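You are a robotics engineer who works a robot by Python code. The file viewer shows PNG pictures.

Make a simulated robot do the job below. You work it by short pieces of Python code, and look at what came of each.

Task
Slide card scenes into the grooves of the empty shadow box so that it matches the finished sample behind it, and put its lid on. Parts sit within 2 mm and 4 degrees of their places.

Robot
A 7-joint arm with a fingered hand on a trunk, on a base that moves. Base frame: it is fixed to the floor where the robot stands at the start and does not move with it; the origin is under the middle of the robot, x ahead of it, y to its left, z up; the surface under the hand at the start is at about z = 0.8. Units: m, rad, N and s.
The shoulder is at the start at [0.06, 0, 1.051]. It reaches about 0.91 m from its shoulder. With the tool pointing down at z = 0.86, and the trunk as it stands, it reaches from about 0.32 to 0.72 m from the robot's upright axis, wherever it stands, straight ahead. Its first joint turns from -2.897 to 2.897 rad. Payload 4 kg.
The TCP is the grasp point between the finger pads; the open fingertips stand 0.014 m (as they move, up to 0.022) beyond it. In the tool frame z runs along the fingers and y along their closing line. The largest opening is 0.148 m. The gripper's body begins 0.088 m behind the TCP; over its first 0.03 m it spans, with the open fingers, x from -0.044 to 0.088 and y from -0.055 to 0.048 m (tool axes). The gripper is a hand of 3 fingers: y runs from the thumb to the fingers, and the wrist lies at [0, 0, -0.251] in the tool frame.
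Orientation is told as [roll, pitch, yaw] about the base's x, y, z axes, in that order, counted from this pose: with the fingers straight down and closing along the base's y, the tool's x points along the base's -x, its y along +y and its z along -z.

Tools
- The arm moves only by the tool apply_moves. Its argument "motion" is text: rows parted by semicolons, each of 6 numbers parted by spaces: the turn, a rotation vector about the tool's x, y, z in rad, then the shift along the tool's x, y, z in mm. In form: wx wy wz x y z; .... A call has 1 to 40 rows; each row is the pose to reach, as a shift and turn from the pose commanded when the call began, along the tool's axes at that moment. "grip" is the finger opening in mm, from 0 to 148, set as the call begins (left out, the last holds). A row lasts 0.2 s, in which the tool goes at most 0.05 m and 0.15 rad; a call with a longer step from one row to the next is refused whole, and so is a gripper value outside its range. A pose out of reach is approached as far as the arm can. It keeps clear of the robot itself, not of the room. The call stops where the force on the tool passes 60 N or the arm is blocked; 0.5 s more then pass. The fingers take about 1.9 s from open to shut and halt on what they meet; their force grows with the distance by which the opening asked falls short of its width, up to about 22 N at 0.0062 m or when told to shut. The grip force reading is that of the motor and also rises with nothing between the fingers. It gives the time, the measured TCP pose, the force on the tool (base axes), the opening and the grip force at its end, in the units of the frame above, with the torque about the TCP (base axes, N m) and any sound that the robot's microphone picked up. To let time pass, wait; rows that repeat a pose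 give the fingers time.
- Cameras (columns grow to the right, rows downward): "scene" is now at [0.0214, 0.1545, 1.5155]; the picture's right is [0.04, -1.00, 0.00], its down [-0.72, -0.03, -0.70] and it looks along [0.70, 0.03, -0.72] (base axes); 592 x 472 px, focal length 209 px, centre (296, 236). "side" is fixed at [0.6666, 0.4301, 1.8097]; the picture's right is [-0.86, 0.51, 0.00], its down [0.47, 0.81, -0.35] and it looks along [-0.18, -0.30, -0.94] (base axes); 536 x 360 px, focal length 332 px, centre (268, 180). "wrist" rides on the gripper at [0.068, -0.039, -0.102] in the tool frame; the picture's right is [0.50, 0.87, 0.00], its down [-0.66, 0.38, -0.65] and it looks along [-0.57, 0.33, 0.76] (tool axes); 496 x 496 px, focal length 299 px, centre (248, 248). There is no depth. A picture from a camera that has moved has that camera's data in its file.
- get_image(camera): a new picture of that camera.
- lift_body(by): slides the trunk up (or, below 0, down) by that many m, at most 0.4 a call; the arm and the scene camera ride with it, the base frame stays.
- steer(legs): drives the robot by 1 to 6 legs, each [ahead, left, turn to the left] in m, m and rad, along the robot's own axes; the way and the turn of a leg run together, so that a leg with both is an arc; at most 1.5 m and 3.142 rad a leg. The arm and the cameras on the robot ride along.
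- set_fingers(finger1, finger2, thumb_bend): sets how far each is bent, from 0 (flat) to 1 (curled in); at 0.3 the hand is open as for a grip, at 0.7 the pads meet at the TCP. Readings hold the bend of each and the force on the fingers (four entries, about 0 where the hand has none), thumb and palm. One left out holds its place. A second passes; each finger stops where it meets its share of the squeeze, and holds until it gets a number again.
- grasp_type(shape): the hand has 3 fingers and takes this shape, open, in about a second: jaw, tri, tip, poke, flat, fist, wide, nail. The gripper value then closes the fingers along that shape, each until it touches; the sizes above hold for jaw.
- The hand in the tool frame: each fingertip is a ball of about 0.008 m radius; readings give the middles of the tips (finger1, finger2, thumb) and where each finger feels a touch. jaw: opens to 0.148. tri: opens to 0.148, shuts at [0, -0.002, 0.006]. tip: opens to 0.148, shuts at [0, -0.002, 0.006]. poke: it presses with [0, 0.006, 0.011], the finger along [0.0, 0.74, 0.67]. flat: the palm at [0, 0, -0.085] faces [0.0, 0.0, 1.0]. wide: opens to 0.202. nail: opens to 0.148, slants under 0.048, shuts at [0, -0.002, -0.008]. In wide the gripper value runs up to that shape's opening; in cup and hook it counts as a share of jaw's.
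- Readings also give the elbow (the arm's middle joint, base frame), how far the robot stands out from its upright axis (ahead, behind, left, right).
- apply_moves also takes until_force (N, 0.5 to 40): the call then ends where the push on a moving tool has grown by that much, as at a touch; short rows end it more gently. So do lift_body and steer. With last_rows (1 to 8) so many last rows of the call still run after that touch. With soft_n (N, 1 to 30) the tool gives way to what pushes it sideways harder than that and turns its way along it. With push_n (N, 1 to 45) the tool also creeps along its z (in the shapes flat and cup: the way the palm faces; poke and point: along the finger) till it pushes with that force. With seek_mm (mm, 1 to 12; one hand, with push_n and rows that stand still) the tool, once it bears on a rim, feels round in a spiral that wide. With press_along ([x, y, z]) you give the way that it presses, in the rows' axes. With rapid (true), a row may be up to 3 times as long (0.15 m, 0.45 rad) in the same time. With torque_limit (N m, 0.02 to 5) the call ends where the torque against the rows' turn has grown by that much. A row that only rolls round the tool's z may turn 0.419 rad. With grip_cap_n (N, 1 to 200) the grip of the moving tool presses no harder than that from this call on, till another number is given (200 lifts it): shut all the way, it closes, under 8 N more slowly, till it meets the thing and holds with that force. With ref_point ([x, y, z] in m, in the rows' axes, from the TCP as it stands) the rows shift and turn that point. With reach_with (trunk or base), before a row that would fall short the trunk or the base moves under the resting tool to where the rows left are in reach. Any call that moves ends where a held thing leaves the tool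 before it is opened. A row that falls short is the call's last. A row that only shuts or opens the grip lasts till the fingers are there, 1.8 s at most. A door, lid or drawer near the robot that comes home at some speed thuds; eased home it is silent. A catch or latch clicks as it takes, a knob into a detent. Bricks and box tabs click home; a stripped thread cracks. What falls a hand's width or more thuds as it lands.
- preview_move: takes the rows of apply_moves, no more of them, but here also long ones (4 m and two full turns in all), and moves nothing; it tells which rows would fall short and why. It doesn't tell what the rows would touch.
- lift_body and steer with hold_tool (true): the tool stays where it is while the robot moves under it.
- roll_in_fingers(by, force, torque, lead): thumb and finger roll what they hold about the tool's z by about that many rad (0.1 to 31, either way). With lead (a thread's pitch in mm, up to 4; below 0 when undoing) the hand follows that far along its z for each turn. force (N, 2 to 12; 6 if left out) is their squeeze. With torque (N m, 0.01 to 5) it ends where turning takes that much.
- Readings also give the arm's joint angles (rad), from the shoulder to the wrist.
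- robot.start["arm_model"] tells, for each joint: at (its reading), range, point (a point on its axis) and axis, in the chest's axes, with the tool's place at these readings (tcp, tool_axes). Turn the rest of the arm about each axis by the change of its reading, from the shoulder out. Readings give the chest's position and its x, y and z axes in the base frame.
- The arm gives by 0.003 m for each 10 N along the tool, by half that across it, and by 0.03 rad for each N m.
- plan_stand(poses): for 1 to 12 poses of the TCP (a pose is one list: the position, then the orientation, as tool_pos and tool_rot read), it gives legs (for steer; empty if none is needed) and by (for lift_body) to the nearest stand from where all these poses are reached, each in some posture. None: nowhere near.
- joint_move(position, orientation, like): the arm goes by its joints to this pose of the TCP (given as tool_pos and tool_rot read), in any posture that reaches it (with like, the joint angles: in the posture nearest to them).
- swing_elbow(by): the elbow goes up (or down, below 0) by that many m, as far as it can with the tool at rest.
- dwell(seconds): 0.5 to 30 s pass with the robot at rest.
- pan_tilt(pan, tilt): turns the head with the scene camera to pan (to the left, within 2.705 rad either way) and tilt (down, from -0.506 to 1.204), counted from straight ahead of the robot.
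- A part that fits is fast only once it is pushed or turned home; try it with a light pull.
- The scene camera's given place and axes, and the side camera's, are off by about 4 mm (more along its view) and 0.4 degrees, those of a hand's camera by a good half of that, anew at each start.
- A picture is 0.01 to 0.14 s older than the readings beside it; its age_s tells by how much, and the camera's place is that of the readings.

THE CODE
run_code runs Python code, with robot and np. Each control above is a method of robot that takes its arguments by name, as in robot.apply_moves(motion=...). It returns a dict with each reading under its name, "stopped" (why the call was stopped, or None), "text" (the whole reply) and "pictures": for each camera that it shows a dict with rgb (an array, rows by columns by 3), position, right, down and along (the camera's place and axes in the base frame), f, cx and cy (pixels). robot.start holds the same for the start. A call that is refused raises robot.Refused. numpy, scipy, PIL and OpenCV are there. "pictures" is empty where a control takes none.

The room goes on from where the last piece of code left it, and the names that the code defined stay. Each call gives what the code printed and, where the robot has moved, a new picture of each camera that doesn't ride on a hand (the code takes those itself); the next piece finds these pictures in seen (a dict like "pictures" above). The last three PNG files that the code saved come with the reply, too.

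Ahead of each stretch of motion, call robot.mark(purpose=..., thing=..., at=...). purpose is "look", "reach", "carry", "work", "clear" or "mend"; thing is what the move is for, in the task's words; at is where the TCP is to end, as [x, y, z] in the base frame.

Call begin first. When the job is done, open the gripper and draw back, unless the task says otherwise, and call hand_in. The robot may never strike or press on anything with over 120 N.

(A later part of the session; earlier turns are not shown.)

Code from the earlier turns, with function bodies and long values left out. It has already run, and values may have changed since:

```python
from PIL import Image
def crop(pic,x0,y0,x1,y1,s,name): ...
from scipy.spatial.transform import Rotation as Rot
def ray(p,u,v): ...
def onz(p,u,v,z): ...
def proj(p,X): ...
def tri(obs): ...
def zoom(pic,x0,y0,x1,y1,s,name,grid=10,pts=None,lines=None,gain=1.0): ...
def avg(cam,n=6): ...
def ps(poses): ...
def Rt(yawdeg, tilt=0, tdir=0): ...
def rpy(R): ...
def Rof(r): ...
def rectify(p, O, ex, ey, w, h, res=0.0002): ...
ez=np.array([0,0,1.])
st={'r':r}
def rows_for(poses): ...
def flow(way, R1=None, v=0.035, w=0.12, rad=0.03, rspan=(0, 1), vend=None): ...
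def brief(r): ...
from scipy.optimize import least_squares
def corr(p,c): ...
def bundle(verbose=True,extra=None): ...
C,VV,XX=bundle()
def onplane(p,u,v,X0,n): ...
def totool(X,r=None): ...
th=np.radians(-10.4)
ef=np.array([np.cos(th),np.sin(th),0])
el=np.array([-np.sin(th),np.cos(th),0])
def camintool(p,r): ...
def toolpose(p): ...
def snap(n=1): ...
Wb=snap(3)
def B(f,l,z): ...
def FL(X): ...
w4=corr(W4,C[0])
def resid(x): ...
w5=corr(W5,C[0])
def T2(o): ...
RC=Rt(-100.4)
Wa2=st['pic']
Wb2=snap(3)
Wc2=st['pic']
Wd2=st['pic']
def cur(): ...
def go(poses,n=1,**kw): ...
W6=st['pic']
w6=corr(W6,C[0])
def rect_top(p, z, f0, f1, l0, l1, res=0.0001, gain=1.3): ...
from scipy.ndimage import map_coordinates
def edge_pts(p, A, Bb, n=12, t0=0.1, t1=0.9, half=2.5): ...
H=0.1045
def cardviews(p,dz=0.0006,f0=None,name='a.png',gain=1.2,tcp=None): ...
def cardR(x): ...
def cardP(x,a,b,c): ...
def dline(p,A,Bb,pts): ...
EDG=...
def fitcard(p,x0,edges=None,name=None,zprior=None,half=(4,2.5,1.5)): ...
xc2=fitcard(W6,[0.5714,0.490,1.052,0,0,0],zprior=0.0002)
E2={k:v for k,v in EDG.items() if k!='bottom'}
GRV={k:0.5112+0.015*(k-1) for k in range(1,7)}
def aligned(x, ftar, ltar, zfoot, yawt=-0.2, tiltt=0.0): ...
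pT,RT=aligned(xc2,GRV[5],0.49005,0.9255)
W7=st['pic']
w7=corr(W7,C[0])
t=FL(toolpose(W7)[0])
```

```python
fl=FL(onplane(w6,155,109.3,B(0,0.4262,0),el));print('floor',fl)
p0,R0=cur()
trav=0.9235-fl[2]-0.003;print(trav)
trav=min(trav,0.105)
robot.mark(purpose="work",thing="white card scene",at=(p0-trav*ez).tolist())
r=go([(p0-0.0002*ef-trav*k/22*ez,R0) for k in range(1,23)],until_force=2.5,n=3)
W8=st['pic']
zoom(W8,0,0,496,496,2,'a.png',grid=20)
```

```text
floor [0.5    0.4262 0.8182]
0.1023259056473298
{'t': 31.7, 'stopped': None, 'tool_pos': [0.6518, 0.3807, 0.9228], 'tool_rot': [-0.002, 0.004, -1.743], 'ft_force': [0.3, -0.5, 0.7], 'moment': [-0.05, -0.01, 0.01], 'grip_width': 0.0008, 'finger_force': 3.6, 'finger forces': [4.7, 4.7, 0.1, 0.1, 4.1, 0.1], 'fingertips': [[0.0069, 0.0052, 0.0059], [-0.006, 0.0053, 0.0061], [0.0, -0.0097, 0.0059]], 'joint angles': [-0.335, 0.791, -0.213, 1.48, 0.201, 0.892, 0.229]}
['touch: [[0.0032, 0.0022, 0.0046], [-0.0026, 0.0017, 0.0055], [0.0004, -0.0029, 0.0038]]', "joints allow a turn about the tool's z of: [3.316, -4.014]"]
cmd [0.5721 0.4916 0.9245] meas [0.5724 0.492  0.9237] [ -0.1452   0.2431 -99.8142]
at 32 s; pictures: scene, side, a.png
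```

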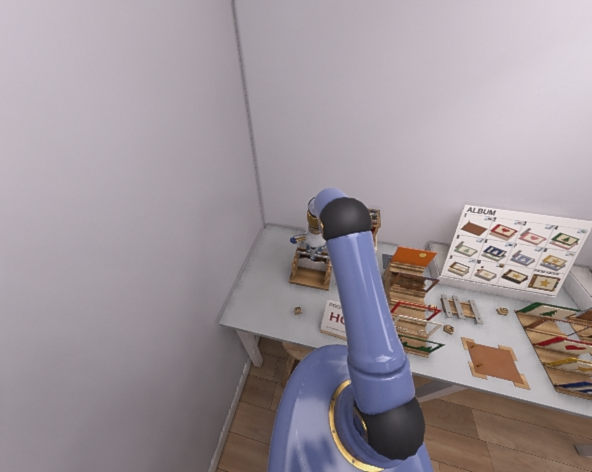

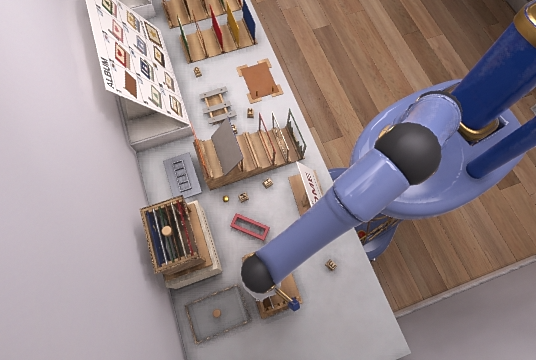

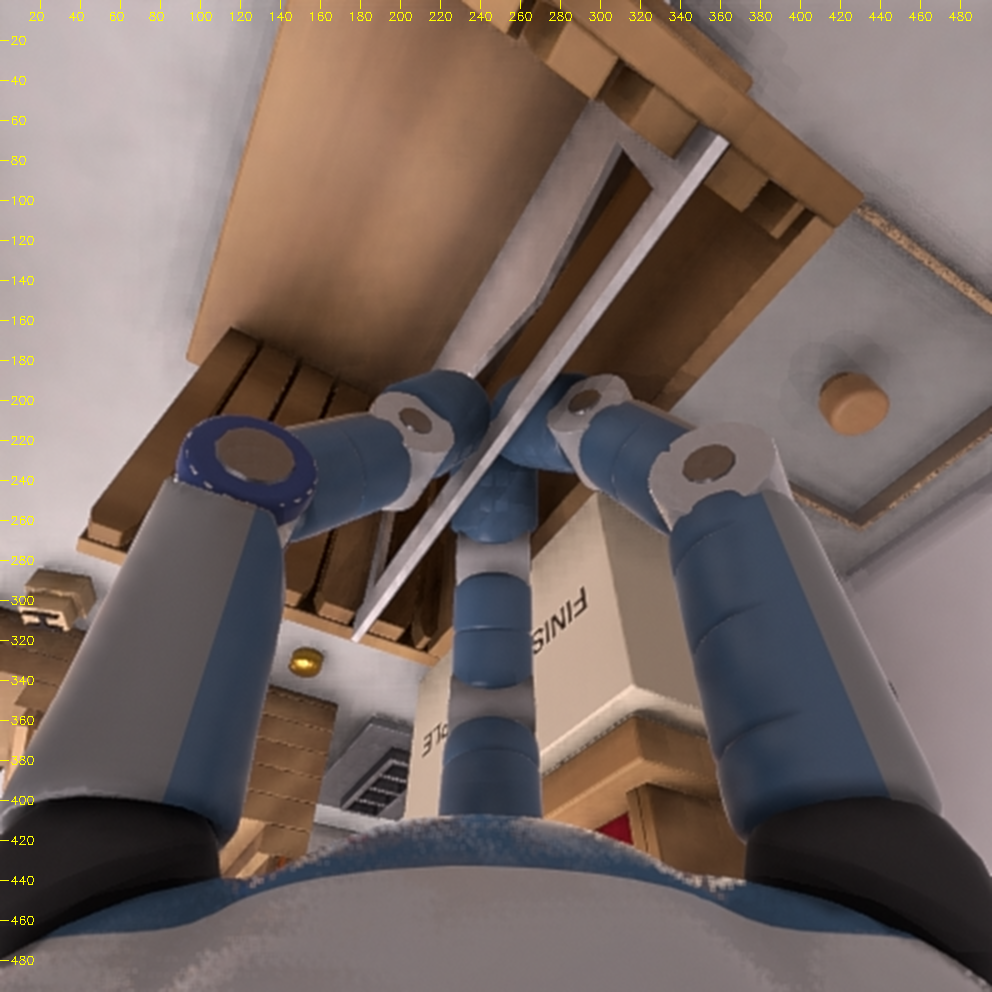

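```python
p0,R0=cur()
robot.mark(purpose="clear",thing="white card scene",at=(p0+0.045*ez).tolist())
r=go([(p0,R0)]*2+[(p0+a*ez,R0) for a in (0.003,0.012,0.028,0.045)],grip=14,n=3)
W9=st['pic'];w9=corr(W9,C[0])
zoom(W9,0,0,496,496,2,'a.png',grid=20)
Image.fromarray(np.vstack([rect_top(w9,0.922,0.49,0.605,0.545,0.578),rect_top(w9,0.922,0.49,0.605,0.408,0.441)])).save('b.png')
```

```text
{'t': 34.0, 'stopped': None, 'tool_pos': [0.6528, 0.3808, 0.9676], 'tool_rot': [0.0, 0.005, -1.743], 'ft_force': [0.0, 0.7, 0.1], 'moment': [0.0, -0.01, -0.02], 'grip_width': 0.0144, 'finger_force': 0.0, 'finger forces': [0.0, 0.0, 0.0, 0.0, 0.0, 0.0], 'fingertips': [[0.0135, 0.0083, 0.0062], [-0.0127, 0.0083, 0.0059], [-0.0005, -0.0152, 0.0062]], 'joint angles': [-0.34, 0.724, -0.223, 1.452, 0.183, 0.986, 0.243]}
["joints allow a turn about the tool's z of: [3.142, -4.014]"]
cmd [0.5721 0.4916 0.9695] meas [0.573  0.4926 0.9683] [ -0.059    0.2524 -99.8184]
at 34 s; pictures: scene, side, a.png, b.png
```

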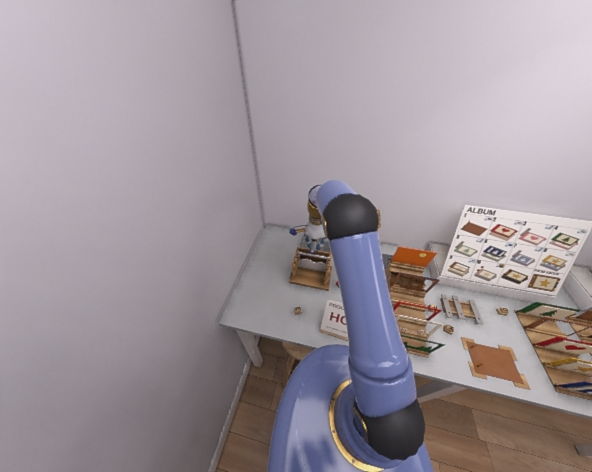

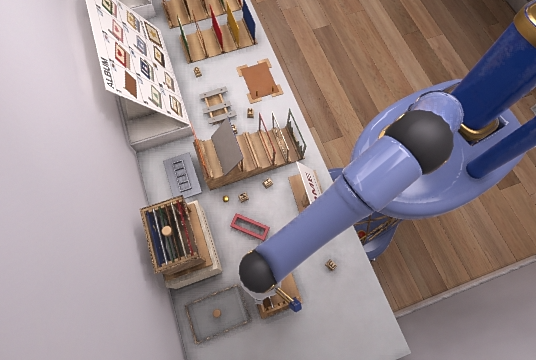

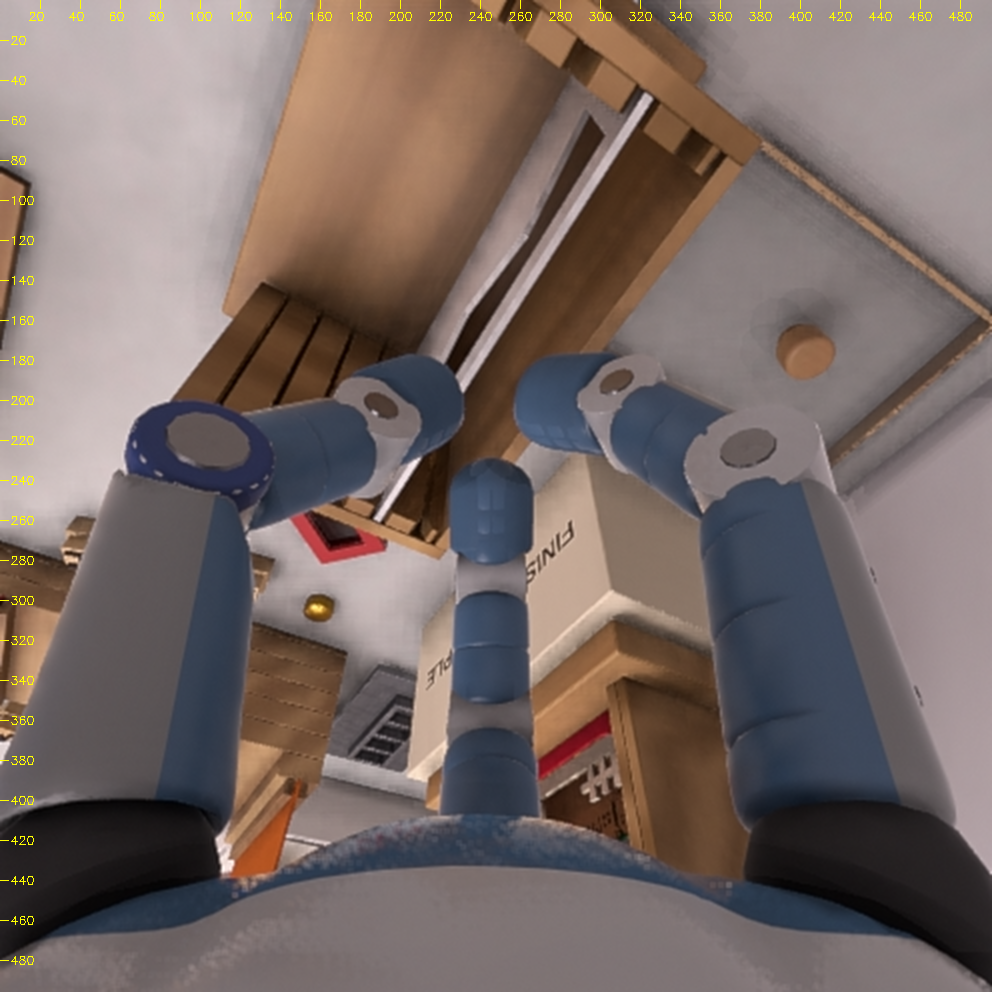

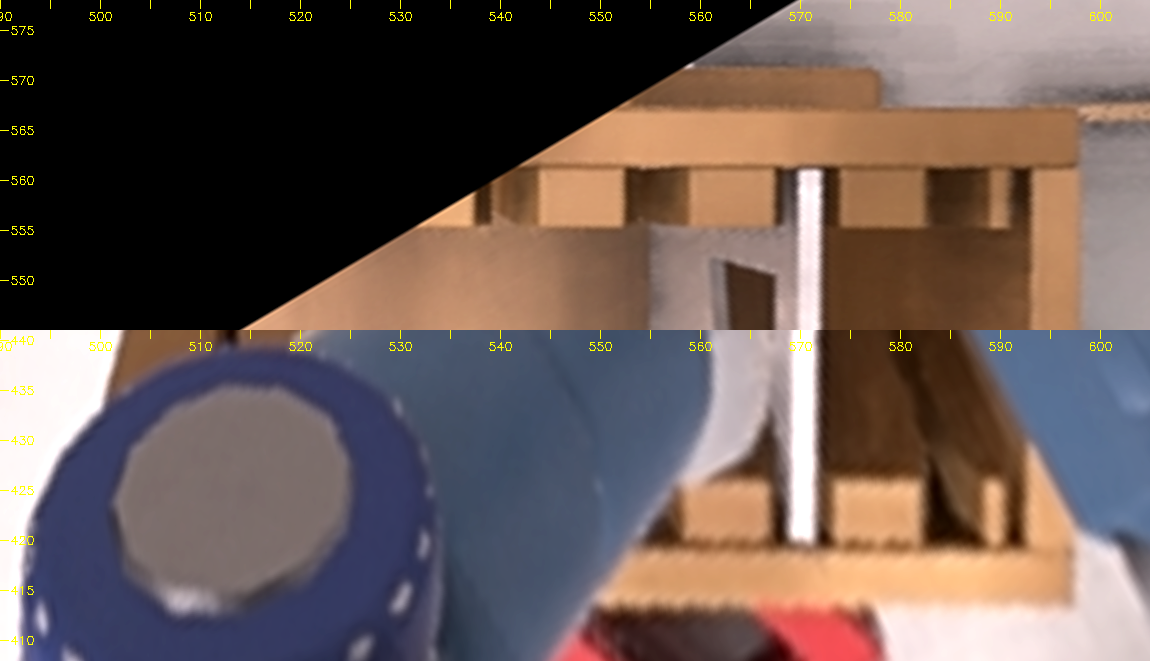

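```python
def intool(x,p):
    p0,R0=toolpose(p);return R0.T@(B(*x[:3])-p0)*1000
for nm,p,dz in [('blue pinch',Wb,-0.001),('white pinch',Wb2,0.001),('white +8',Wc2,0.002),('white +16',Wd2,0.002),('white in box',W8,0.002)]:
    t=FL(toolpose(p)[0]);E=EDG if nm in('white +16',) else {k:v for k,v in EDG.items() if k!='bottom'}
    q=corr(p,C[0])
    x0=np.array([t[0]-0.002,t[1]-0.0005,t[2]+dz,0,0,0])
    print(nm,t)
zoom(Wb,160,290,200,330,12,'a.png');zoom(Wb2,160,290,200,330,12,'b.png');zoom(Wd2,160,290,200,330,12,'c.png')
Image.fromarray(np.hstack([np.array(Image.open(n)) for n in ('a.png','b.png','c.png')])).save('c.png')
zoom(Wb,335,45,375,85,12,'a.png');zoom(Wb2,335,45,375,85,12,'b.png');zoom(Wd2,335,45,375,85,12,'d.png')
Image.fromarray(np.vstack([np.hstack([np.array(Image.open(n)) for n in ('a.png','b.png','d.png')]),np.array(Image.open('c.png'))])).save('e.png')
import os
for n in 'abcd':os.remove(n+'.png')
```

```text
blue pinch [0.5747 0.1011 0.9885]
white pinch [0.4757 0.1002 0.9555]
white +8 [0.4731 0.1017 0.9639]
white +16 [0.4751 0.1022 0.9722]
white in box [0.5725 0.4918 0.9245]
at 34 s; pictures: e.png
```

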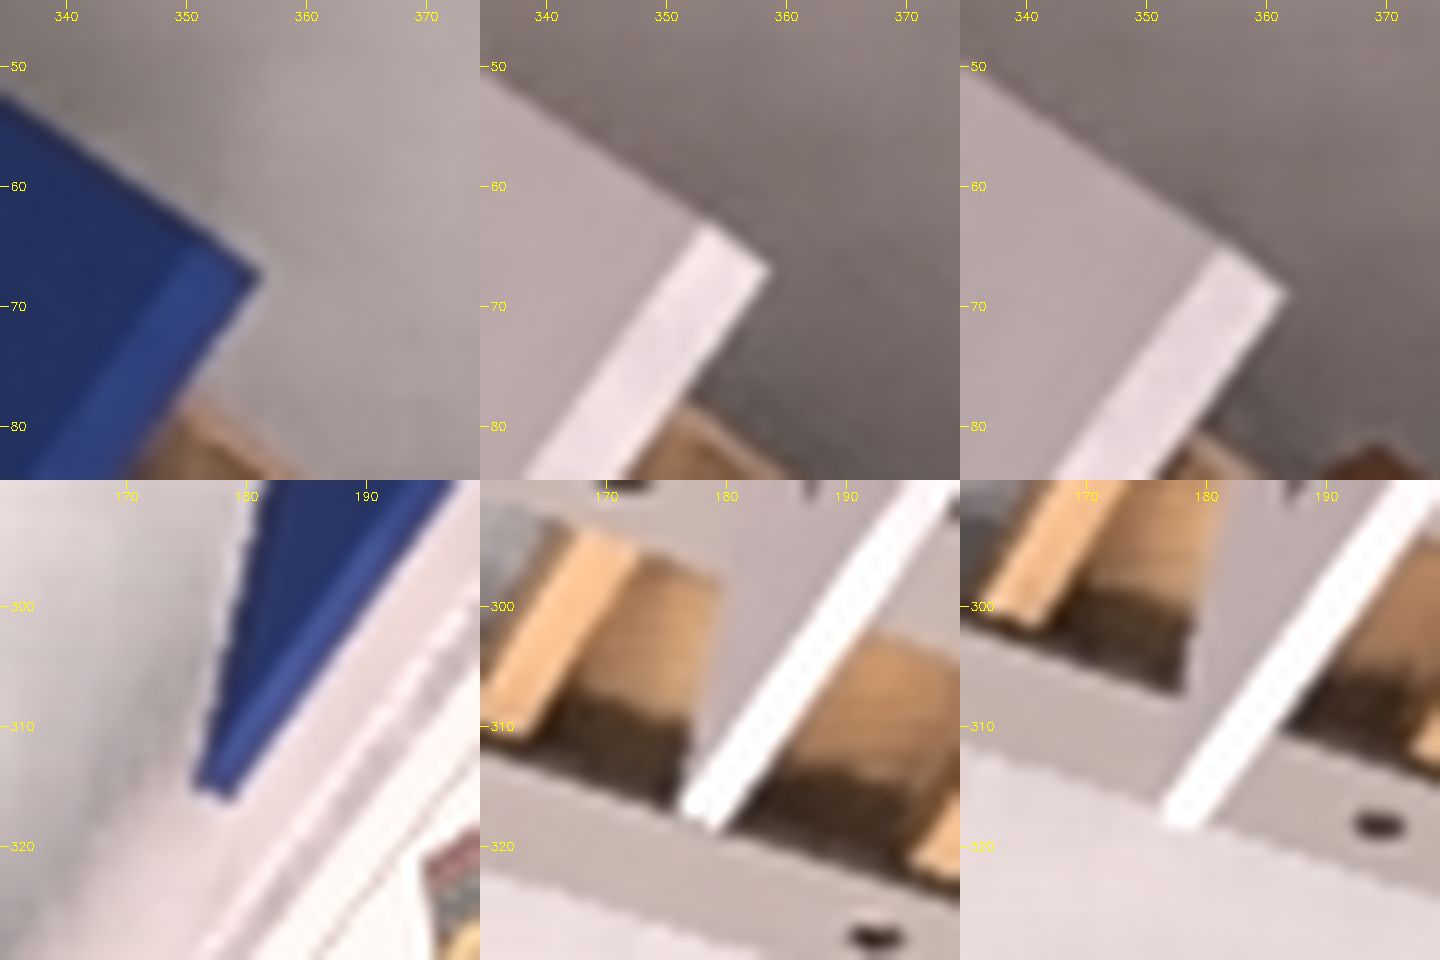

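```python
Rb=Rt(-100.4,27,-10.4);print(FL(Rb[:,2]),FL(Rb[:,1]))
Gb=B(0.5231,0.104,0.9830)
robot.mark(purpose="mend",thing="blue card scene",at=Gb.tolist())
p0,R0=cur()
pl=flow([B(0.555,0.42,1.02),Gb-0.055*Rb[:,2]+0.02*el,Gb-0.02*Rb[:,2],Gb],Rb,v=0.035,rad=0.05,rspan=(0.05,0.8))
print(len(pl),robot.preview_move(motion=rows_for(pl))['text']);print(np.round([FL(p) for p,R in pl[-6:]],4))
r=go(pl,grip=36,n=3)
W10=st['pic'];w10=corr(W10,C[0]);p0,R0=toolpose(W10)
print('tips',FL(np.array([p0+R0@np.array(t) for t in st['r']['fingertips']])))
zoom(w10,100,0,460,360,3,'a.png',grid=20,lines=[(B(0.5147,0.174,0.9763),B(0.5142,0.034,0.9763))])
```

```text
[ 0.454  0.    -0.891] [ 0.891 -0.     0.454]
15 every row is in reach
fingertips at the last pose, as now bent (base frame): [[0.546, 0.02, 0.981], [0.541, -0.006, 0.981], [0.522, 0.011, 0.97]]
[[0.5138 0.2053 1.0287]
 [0.5074 0.172  1.03  ]
 [0.5027 0.1385 1.0285]
 [0.5082 0.1115 1.0122]
 [0.518  0.1047 0.993 ]
 [0.5231 0.104  0.983 ]]
{'t': 37.4, 'stopped': None, 'tool_pos': [0.5327, 0.0089, 0.9812], 'tool_rot': [0.466, -0.003, -1.755], 'ft_force': [-0.1, 0.0, -0.1], 'moment': [-0.02, -0.01, 0.0], 'grip_width': 0.0348, 'finger_force': 0.1, 'finger forces': [0.0, 0.0, 0.0, 0.1, 0.0, 0.1], 'fingertips': [[0.0219, 0.0133, 0.0063], [-0.0221, 0.013, 0.0064], [-0.0006, -0.0268, 0.0063]], 'joint angles': [0.593, 0.377, -0.119, 2.103, 0.834, 0.356, -1.258]}
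["joints allow a turn about the tool's z of: [4.538, -3.491]"]
cmd [0.5231 0.104  0.983 ] meas [0.5225 0.1045 0.9818] [  26.8023   -0.197  -100.5126]
tips [[0.5374 0.126  0.9826]
 [0.5371 0.082  0.9826]
 [0.5016 0.1035 0.9646]]
at 37 s; pictures: scene, side, a.png
```

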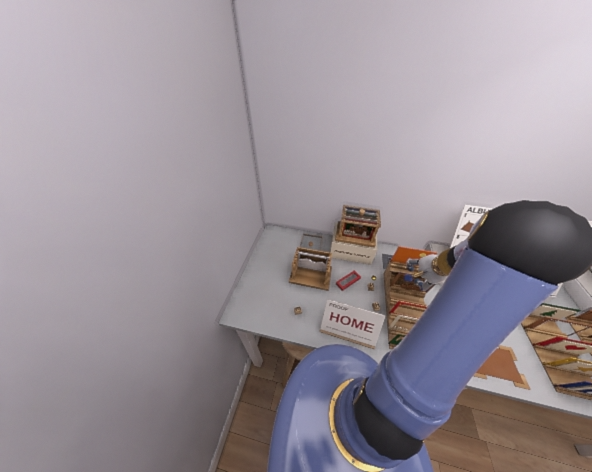

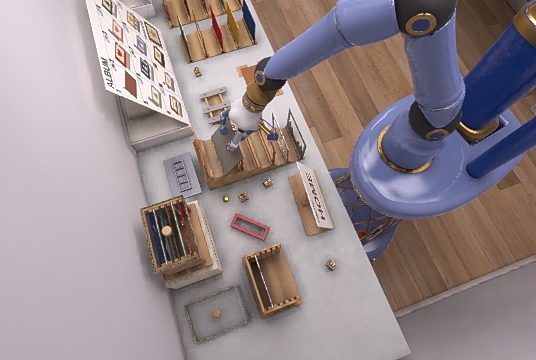

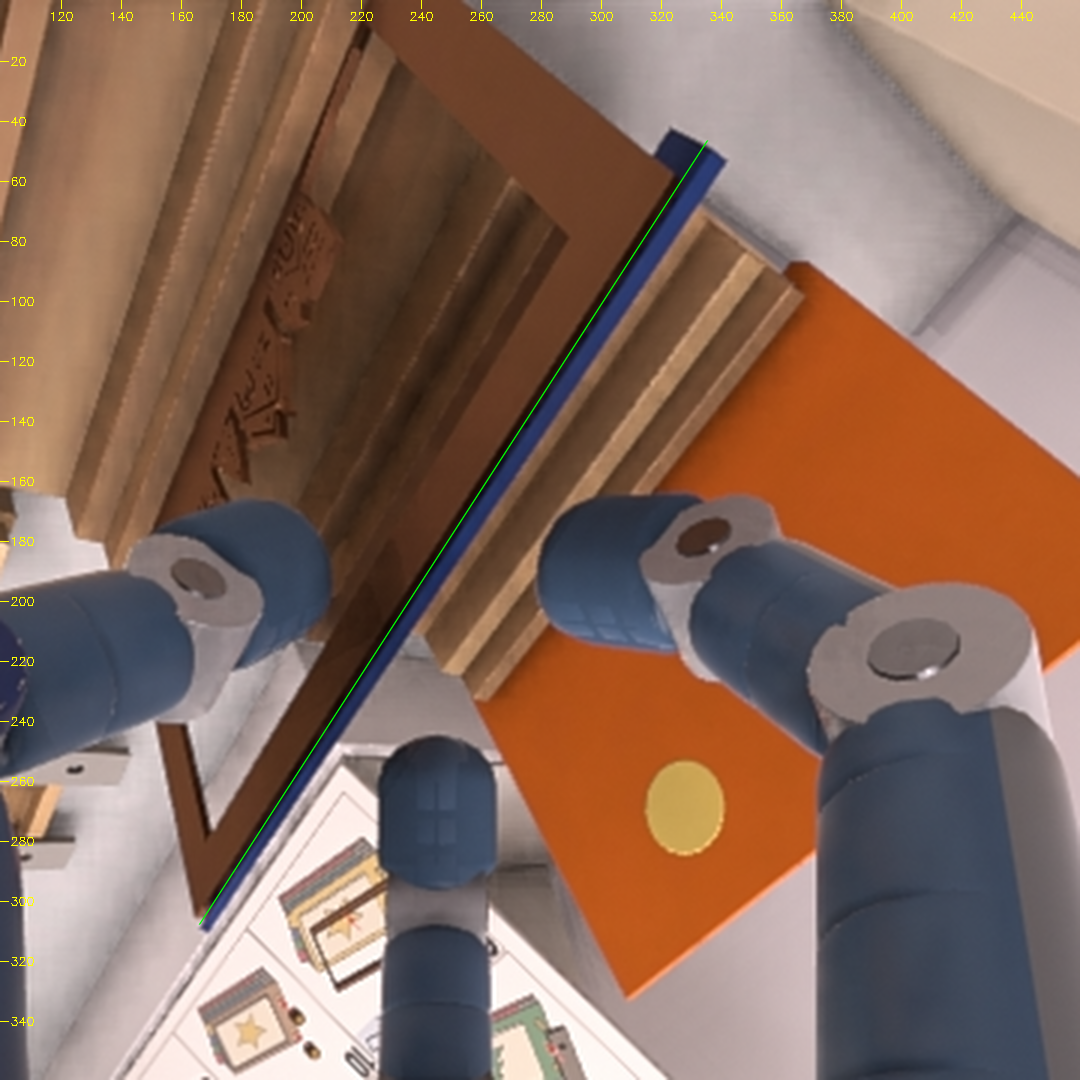

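```python
zoom(W10,305,30,355,80,12,'a.png',gain=1.5);zoom(W10,145,275,195,325,12,'b.png',gain=1.3)
Image.fromarray(np.hstack([np.array(Image.open(n)) for n in ('a.png','b.png')])).save('c.png')
os.remove('a.png');os.remove('b.png')
def edge3(q,uvL,uvR,d=el,Wd=0.14):
    # ends of a level edge of known length and direction
    a,b=ray(q,*uvL),ray(q,*uvR);s,res,_,_=np.linalg.lstsq(np.stack([a,-b],1),Wd*d,rcond=None)
    return q['position']+s[0]*a,q['position']+s[1]*b
for nm,a,b in [('blue back',(341.7,53.3),(168.3,310.7)),('brown front',(323,57),(164.5,304.5))]:
    A,Bb=edge3(w10,a,b);print(nm,FL(A),FL(Bb),R0.T@((A+Bb)/2-p0))
print('orange R',proj(w10,XX['orangeR']),'seen (308.5,332.5)', T2([(w10,308.5,332.5),(w5,316,359)]))
print('blue L',T2([(w10,341.7,53.3),(w5,330.3,31)]),'blue R',T2([(w10,168.3,310.7),(w5,180.7,271.2),(w4,115.9,209.7)]))
```

```text
blue back [0.516  0.1736 0.9788] [0.5152 0.0336 0.9781] [-0.0005 -0.0081  0.0003]
brown front [0.5164 0.1701 0.9723] [0.5159 0.0301 0.9719] [-0.0041 -0.0104  0.0062]
orange R [307.0476 330.0953] seen (308.5,332.5) (array([0.6149, 0.0325, 1.0063]), [[-0.1, 0.2], [0.2, -0.1]])
blue L (array([0.5135, 0.1737, 0.9813]), [[0.4, -0.5], [-0.3, 0.4]]) blue R (array([0.5139, 0.0368, 0.9791]), [[0.3, -1.2], [0.6, 0.5], [-1.2, 0.3]])
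at 37 s; pictures: c.png
```

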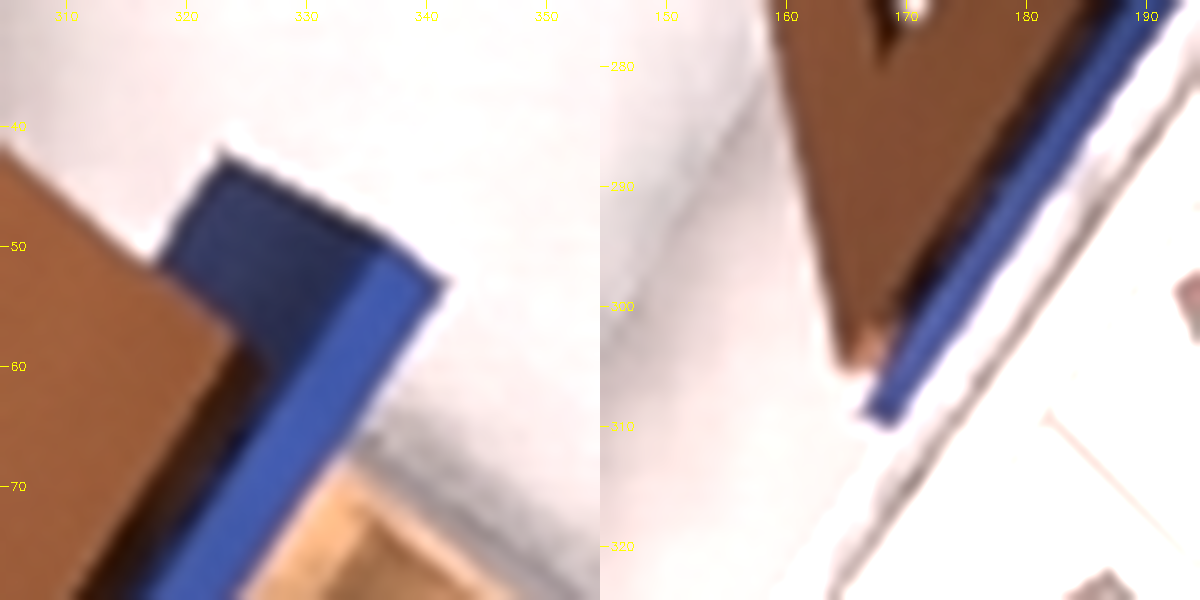

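```python
p0,R0=cur()
r=go([(p0+R0[:,1]*a,R0) for a in (0.002,0.0045,0.0065)]+[(p0+R0[:,1]*0.0065,R0)]*6,grip=0,grip_cap_n=4,n=3)
W11=st['pic'];w11=corr(W11,C[0]);p0,R0=toolpose(W11)
zoom(w11,100,0,460,360,3,'a.png',grid=20,gain=1.2)
D5=avg('side',2);zoom(D5,185,100,285,195,9,'b.png')
```

```text
{'t': 39.5, 'stopped': None, 'tool_pos': [0.5392, 0.008, 0.9847], 'tool_rot': [0.469, -0.006, -1.753], 'ft_force': [0.4, -0.3, 0.7], 'moment': [0.02, -0.01, 0.0], 'grip_width': 0.0001, 'finger_force': 3.8, 'finger forces': [0.0, 0.1, 0.0, 0.0, 0.0, 0.0], 'fingertips': [[0.0057, 0.0013, 0.0058], [-0.0055, 0.0029, 0.0069], [0.0003, -0.0069, 0.0048]], 'joint angles': [0.569, 0.382, -0.136, 2.08, 0.808, 0.37, -1.22]}
['mean force: [-0.14, 0.04, 0.17]', "joints allow a turn about the tool's z of: [4.538, -3.491]"]
cmd [0.5289 0.104  0.986 ] meas [0.5291 0.1053 0.986 ] [  26.8872   -0.2972 -100.4708]
side noise 1.115277995376269
at 40 s; pictures: scene, side, a.png, b.png
```

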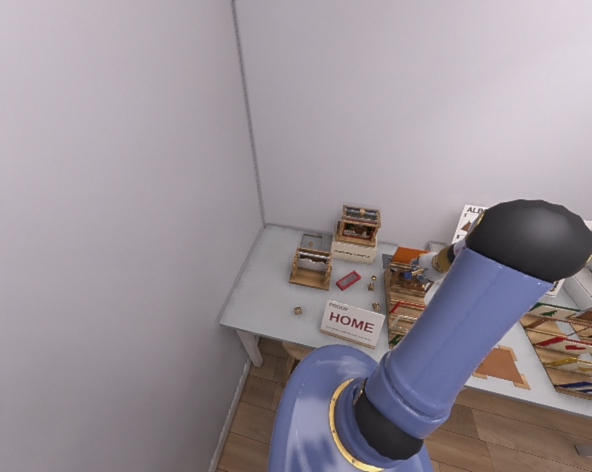

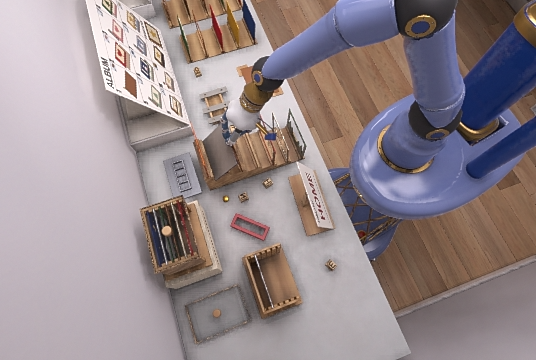

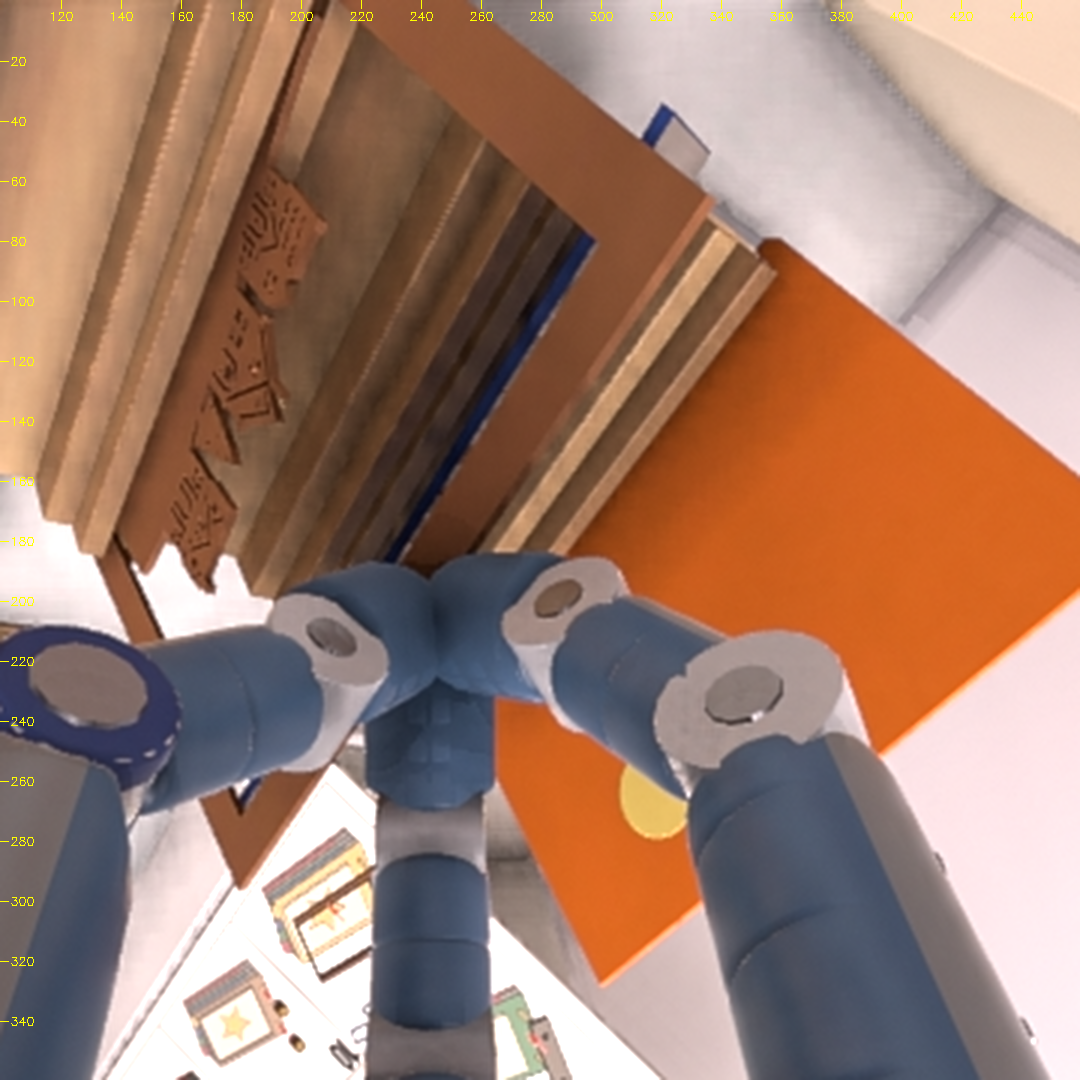

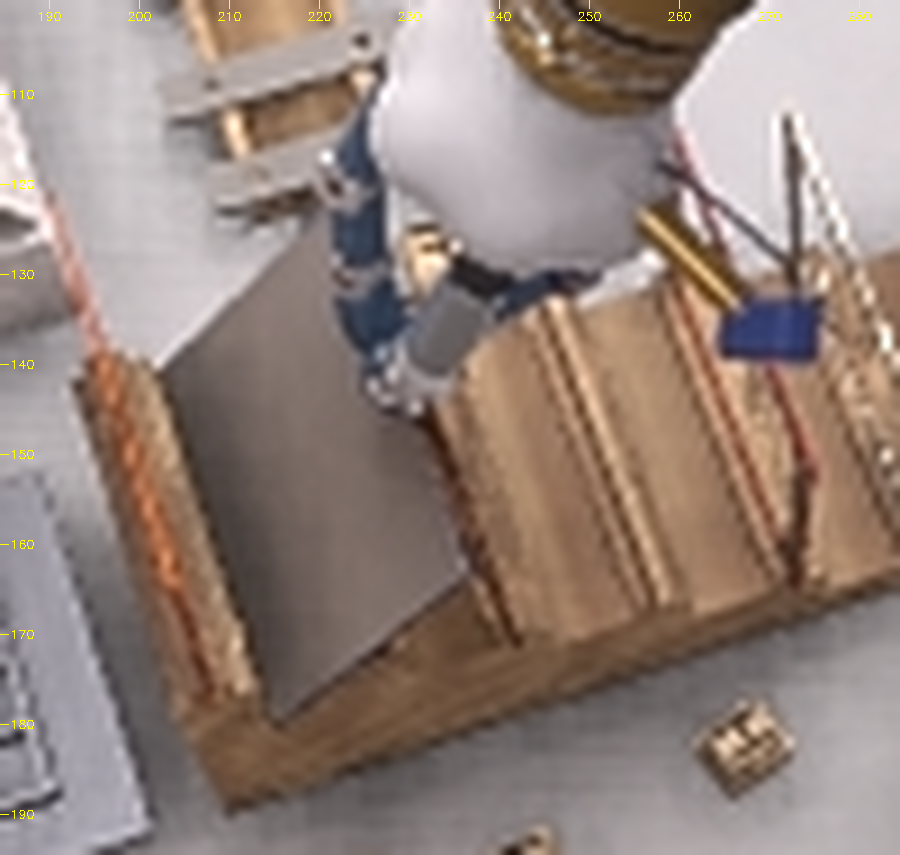

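```python
p0,R0=toolpose(W11)
print('tcp',FL(p0),'tips',FL(np.array([p0+R0@np.array(t) for t in st['r']['fingertips']])))
zoom(W11,305,25,355,75,12,'a.png',gain=1.2);zoom(W11,155,260,205,310,12,'b.png',gain=1.1)
Image.fromarray(np.hstack([np.array(Image.open(n)) for n in ('a.png','b.png')])).save('c.png')
os.remove('a.png');os.remove('b.png')
A,Bb=edge3(w11,(334.5,64),(179.5,296));print('brown front top',FL(A),FL(Bb))
d5=corr(D5,C[2])
print('blue top L back',T2([(w11,323.5,36.5),(d5,236.7,163)]), FL(onplane(w11,323.5,36.5,B(0,0.174,0),el)))
print('blue foot L',FL(onz(d5,215,180,0.885)),'foot R',FL(onz(d5,202.3,141,0.885)),'top L',FL(onz(d5,236.7,163,0.94)))
print('orange R',proj(w11,XX['orangeR']))
```

```text
tcp [0.5293 0.1055 0.9874] tips [[0.5331 0.1111 0.9828]
 [0.535  0.0999 0.9826]
 [0.5253 0.1057 0.98  ]]
brown front top [0.5334 0.1715 0.9723] [0.5333 0.0315 0.9722]
blue top L back (array([0.5338, 0.1756, 0.9597]), [[-0.0, 0.4], [0.0, 0.0]]) [0.4497 0.174  1.0598]
blue foot L [0.6072 0.173  0.885 ] foot R [0.6067 0.0368 0.885 ] top L [0.5328 0.167  0.94  ]
orange R [296.3997 325.749 ]
at 40 s; pictures: c.png
```

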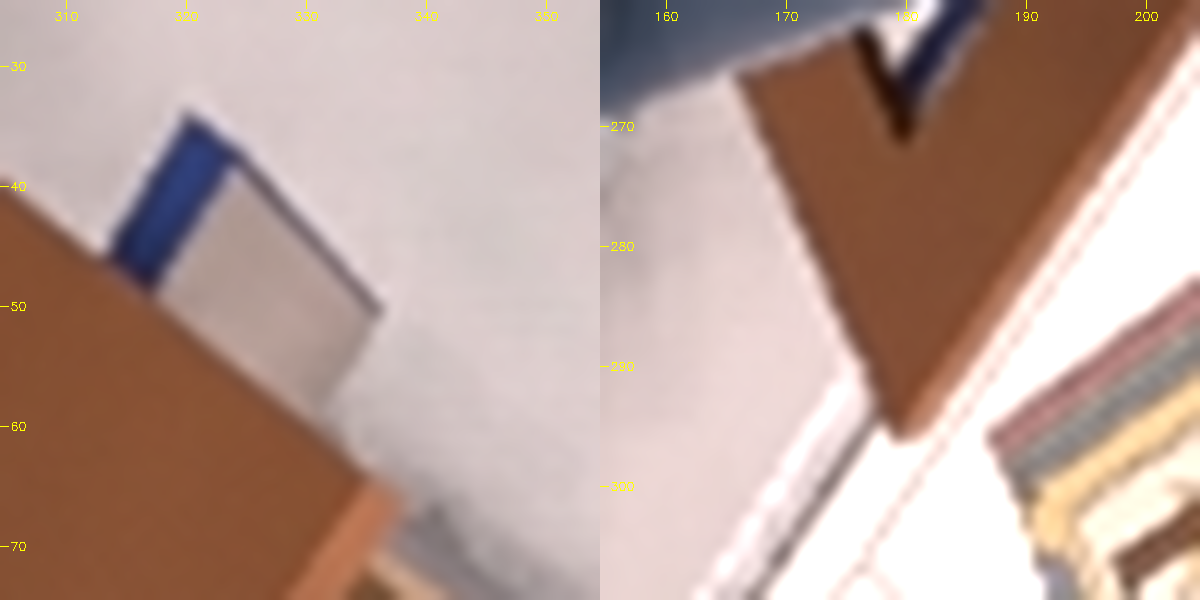

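```python
p0,R0=cur()
robot.mark(purpose="reach",thing="brown card scene",at=B(0.521,0.101,0.9715).tolist())
pl=flow([p0+0.016*ez-0.002*ef,B(0.521,0.101,1.003)],RC,v=0.012,w=0.12,rad=0.008,rspan=(0.3,1))
print(len(pl))
r=go(pl,grip=36,n=3)
W12=st['pic'];w12=corr(W12,C[0])
zoom(w12,100,0,460,360,3,'a.png',grid=20,gain=1.2)
D6=avg('side',2);zoom(D6,185,100,285,195,9,'b.png')
```

```text
8
{'t': 41.6, 'stopped': None, 'tool_pos': [0.5316, 0.0057, 1.003], 'tool_rot': [-0.002, 0.0, -1.751], 'ft_force': [-0.9, -0.2, -0.8], 'moment': [0.0, 0.01, 0.03], 'grip_width': 0.0346, 'finger_force': 0.1, 'finger forces': [0.0, 0.0, 0.0, 0.0, 0.0, 0.0], 'fingertips': [[0.0229, 0.0128, 0.0056], [-0.0226, 0.0129, 0.0064], [0.0001, -0.0254, 0.0064]], 'joint angles': [0.258, 0.569, -0.45, 1.658, 0.281, 0.979, -0.623]}
["joints allow a turn about the tool's z of: [4.189, -3.316]"]
cmd [0.521 0.101 1.003] meas [0.5209 0.102  1.003 ] [  -0.0688   -0.2572 -100.374 ]
side noise 1.1153318029756254
at 42 s; pictures: scene, side, a.png, b.png
```

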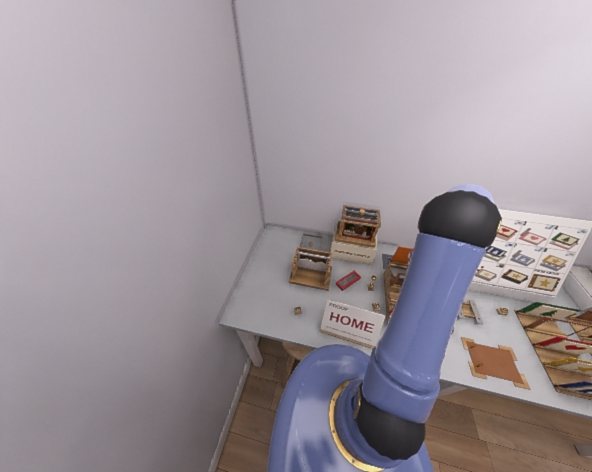

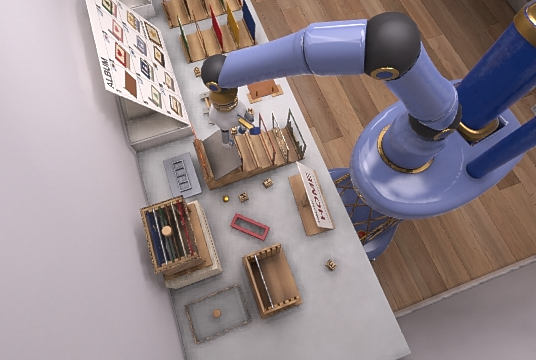

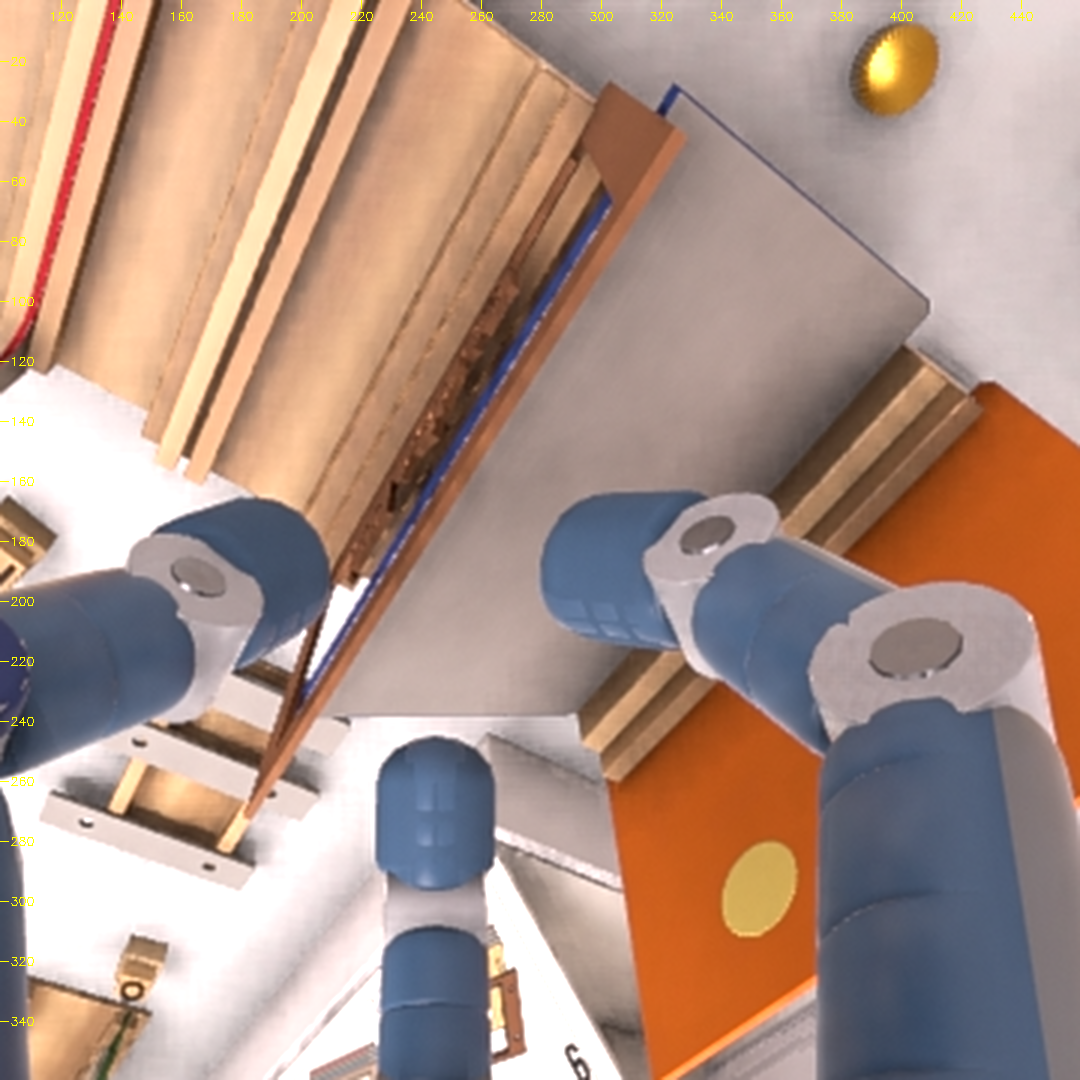

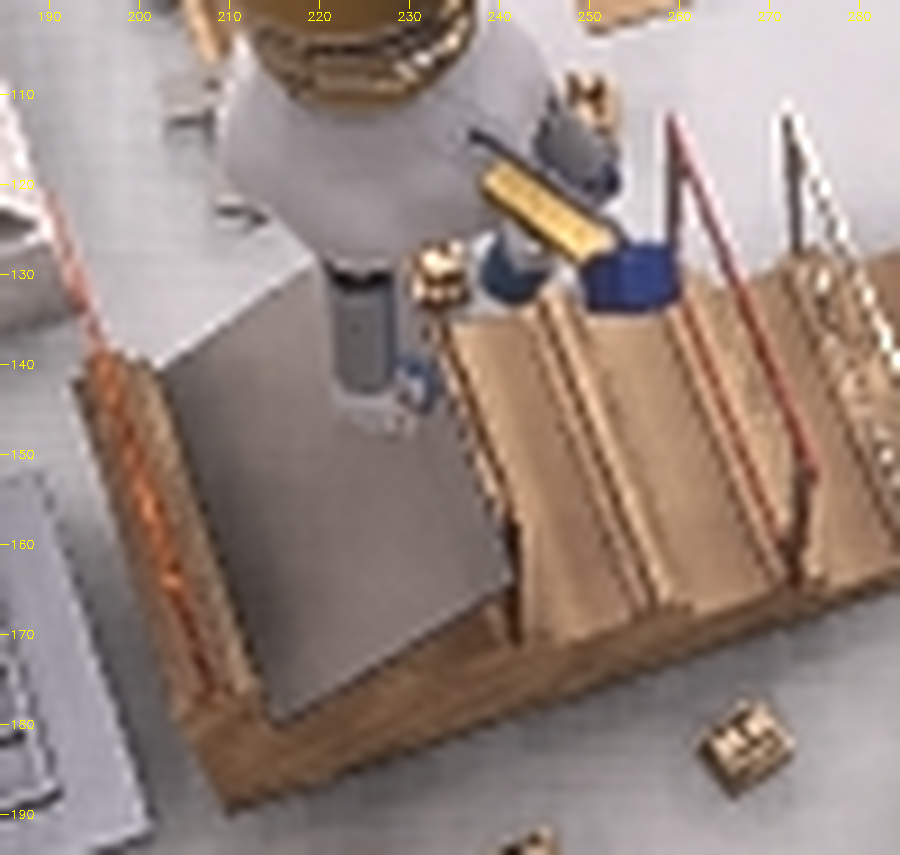

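```python
p0,R0=toolpose(W12);print('tcp',FL(p0))
A,Bb=edge3(w12,(328.3,46.3),(183.3,272));print('brown back top',FL(A),FL(Bb))
A,Bb=edge3(w12,(409.7,101),(291.5,237.7));print('blue foot (chamfer start)',FL(A),FL(Bb));lb=FL(A)[1]
d6=corr(D6,C[2])
for f in (0.517,0.519,0.521):print('blue top L',FL(onplane(w12,326.3,29.3,B(f,0,0),ef)))
print('white slot', [FL(onz(w12,u,v,0.8625)) for u,v in [(153,153),(158.5,156),(162,158),(167,160.5)]])
zoom(W12,130,110,200,175,14,'a.png');zoom(W12,280,15,340,75,14,'b.png')
```

```text
tcp [0.52   0.1025 1.003 ]
brown back top [0.5161 0.1714 0.9709] [0.5149 0.0314 0.9706]
blue foot (chamfer start) [0.6081 0.1754 0.8824] [0.6085 0.0354 0.8827]
blue top L [0.517  0.1757 0.9494]
blue top L [0.519  0.1759 0.9406]
blue top L [0.521  0.1762 0.9318]
white slot [array([0.4657, 0.0396, 0.8625]), array([0.4706, 0.0394, 0.8625]), array([0.4737, 0.0392, 0.8625]), array([0.4782, 0.0392, 0.8625])]
at 42 s; pictures: a.png, b.png
```

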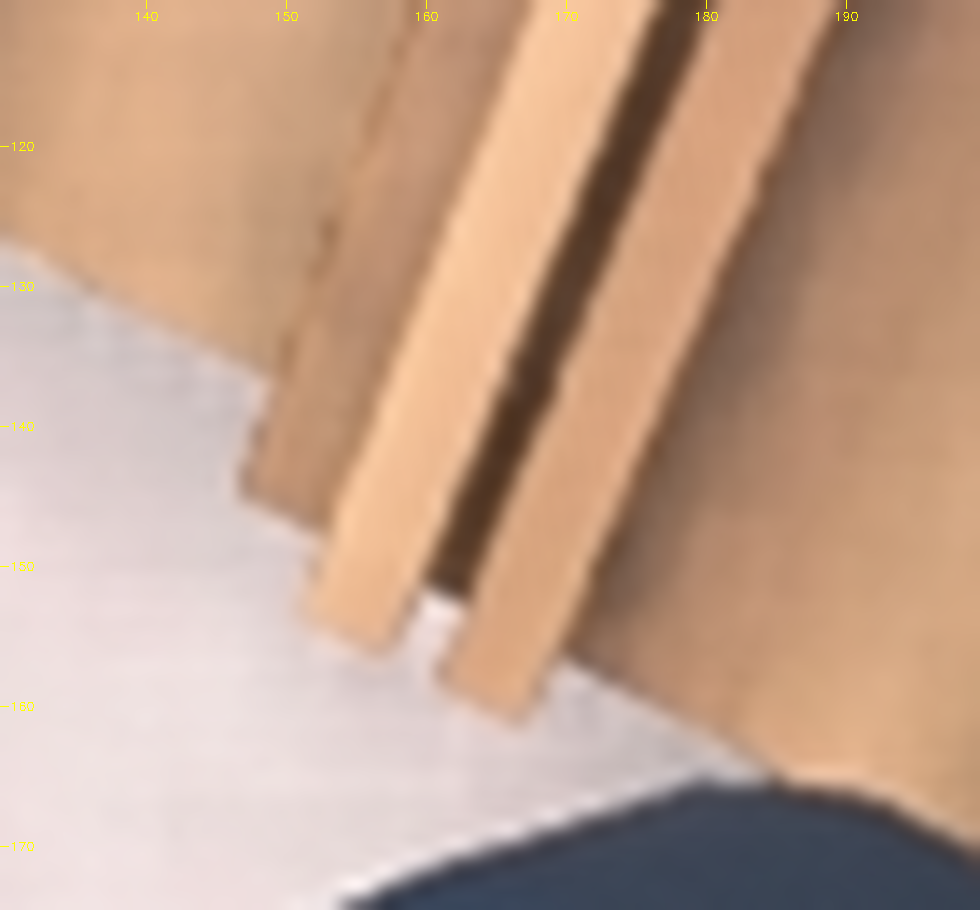

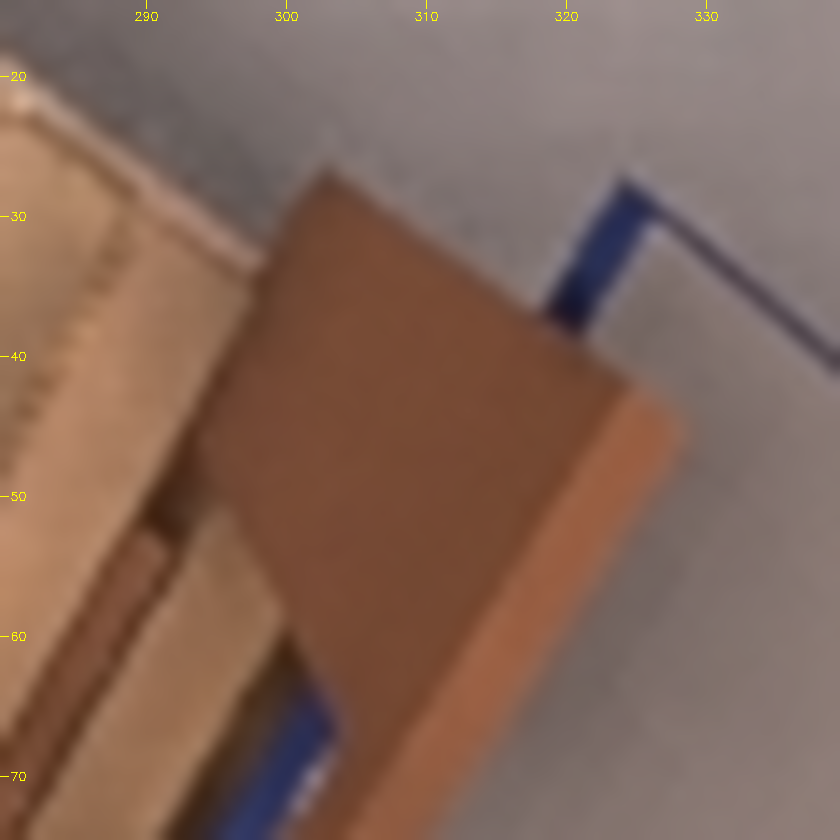

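```python
R3=Rt(-100.4,3,-10.4)
G=B(0.5172,0.1003,0.9712)
r=go(flow([G],R3,v=0.012))
r=robot.apply_moves(motion="0 0 0 0 0 0",grip=0,grip_cap_n=4);st['r']=r;brief(r)
W13=snap(3);w13=corr(W13,C[0]);p0,R0=toolpose(W13)
zoom(w13,100,0,460,360,3,'a.png',grid=20,gain=1.1)
```

```text
{'t': 42.8, 'stopped': None, 'tool_pos': [0.5262, 0.0075, 0.9729], 'tool_rot': [0.052, -0.002, -1.751], 'ft_force': [-0.7, -0.6, -1.0], 'moment': [0.01, -0.01, 0.0], 'grip_width': 0.0346, 'finger_force': 0.1, 'finger forces': [0.0, 0.1, 0.0, 0.1, 0.1, 0.1], 'fingertips': [[0.0229, 0.0128, 0.0056], [-0.0226, 0.0129, 0.0064], [0.0001, -0.0254, 0.0064]], 'joint angles': [0.286, 0.572, -0.417, 1.758, 0.332, 0.833, -0.679]}
["joints allow a turn about the tool's z of: [4.189, -3.316]"]
cmd [0.5172 0.1003 0.9712] meas [0.5159 0.1026 0.9724] [   3.0142   -0.0698 -100.3795]
{'t': 44.5, 'stopped': None, 'tool_pos': [0.5263, 0.007, 0.9724], 'tool_rot': [0.052, -0.002, -1.751], 'ft_force': [1.3, -0.3, 0.2], 'moment': [0.02, 0.01, -0.03], 'grip_width': 0.0017, 'finger_force': 3.7, 'finger forces': [4.1, 3.5, 0.0, 0.1, 4.5, 0.0], 'fingertips': [[0.0062, 0.0051, 0.0059], [-0.0066, 0.005, 0.0052], [-0.0008, -0.0084, 0.0056]], 'joint angles': [0.286, 0.572, -0.417, 1.756, 0.332, 0.831, -0.681]}
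['mean force: [0.5, -0.03, 0.15]', 'touch: [[0.0053, 0.0009, 0.0061], [-0.0051, 0.0009, 0.004], [0.0001, -0.0025, 0.0052]]', "joints allow a turn about the tool's z of: [4.189, -3.316]"]
at 45 s; pictures: scene, side, a.png
```

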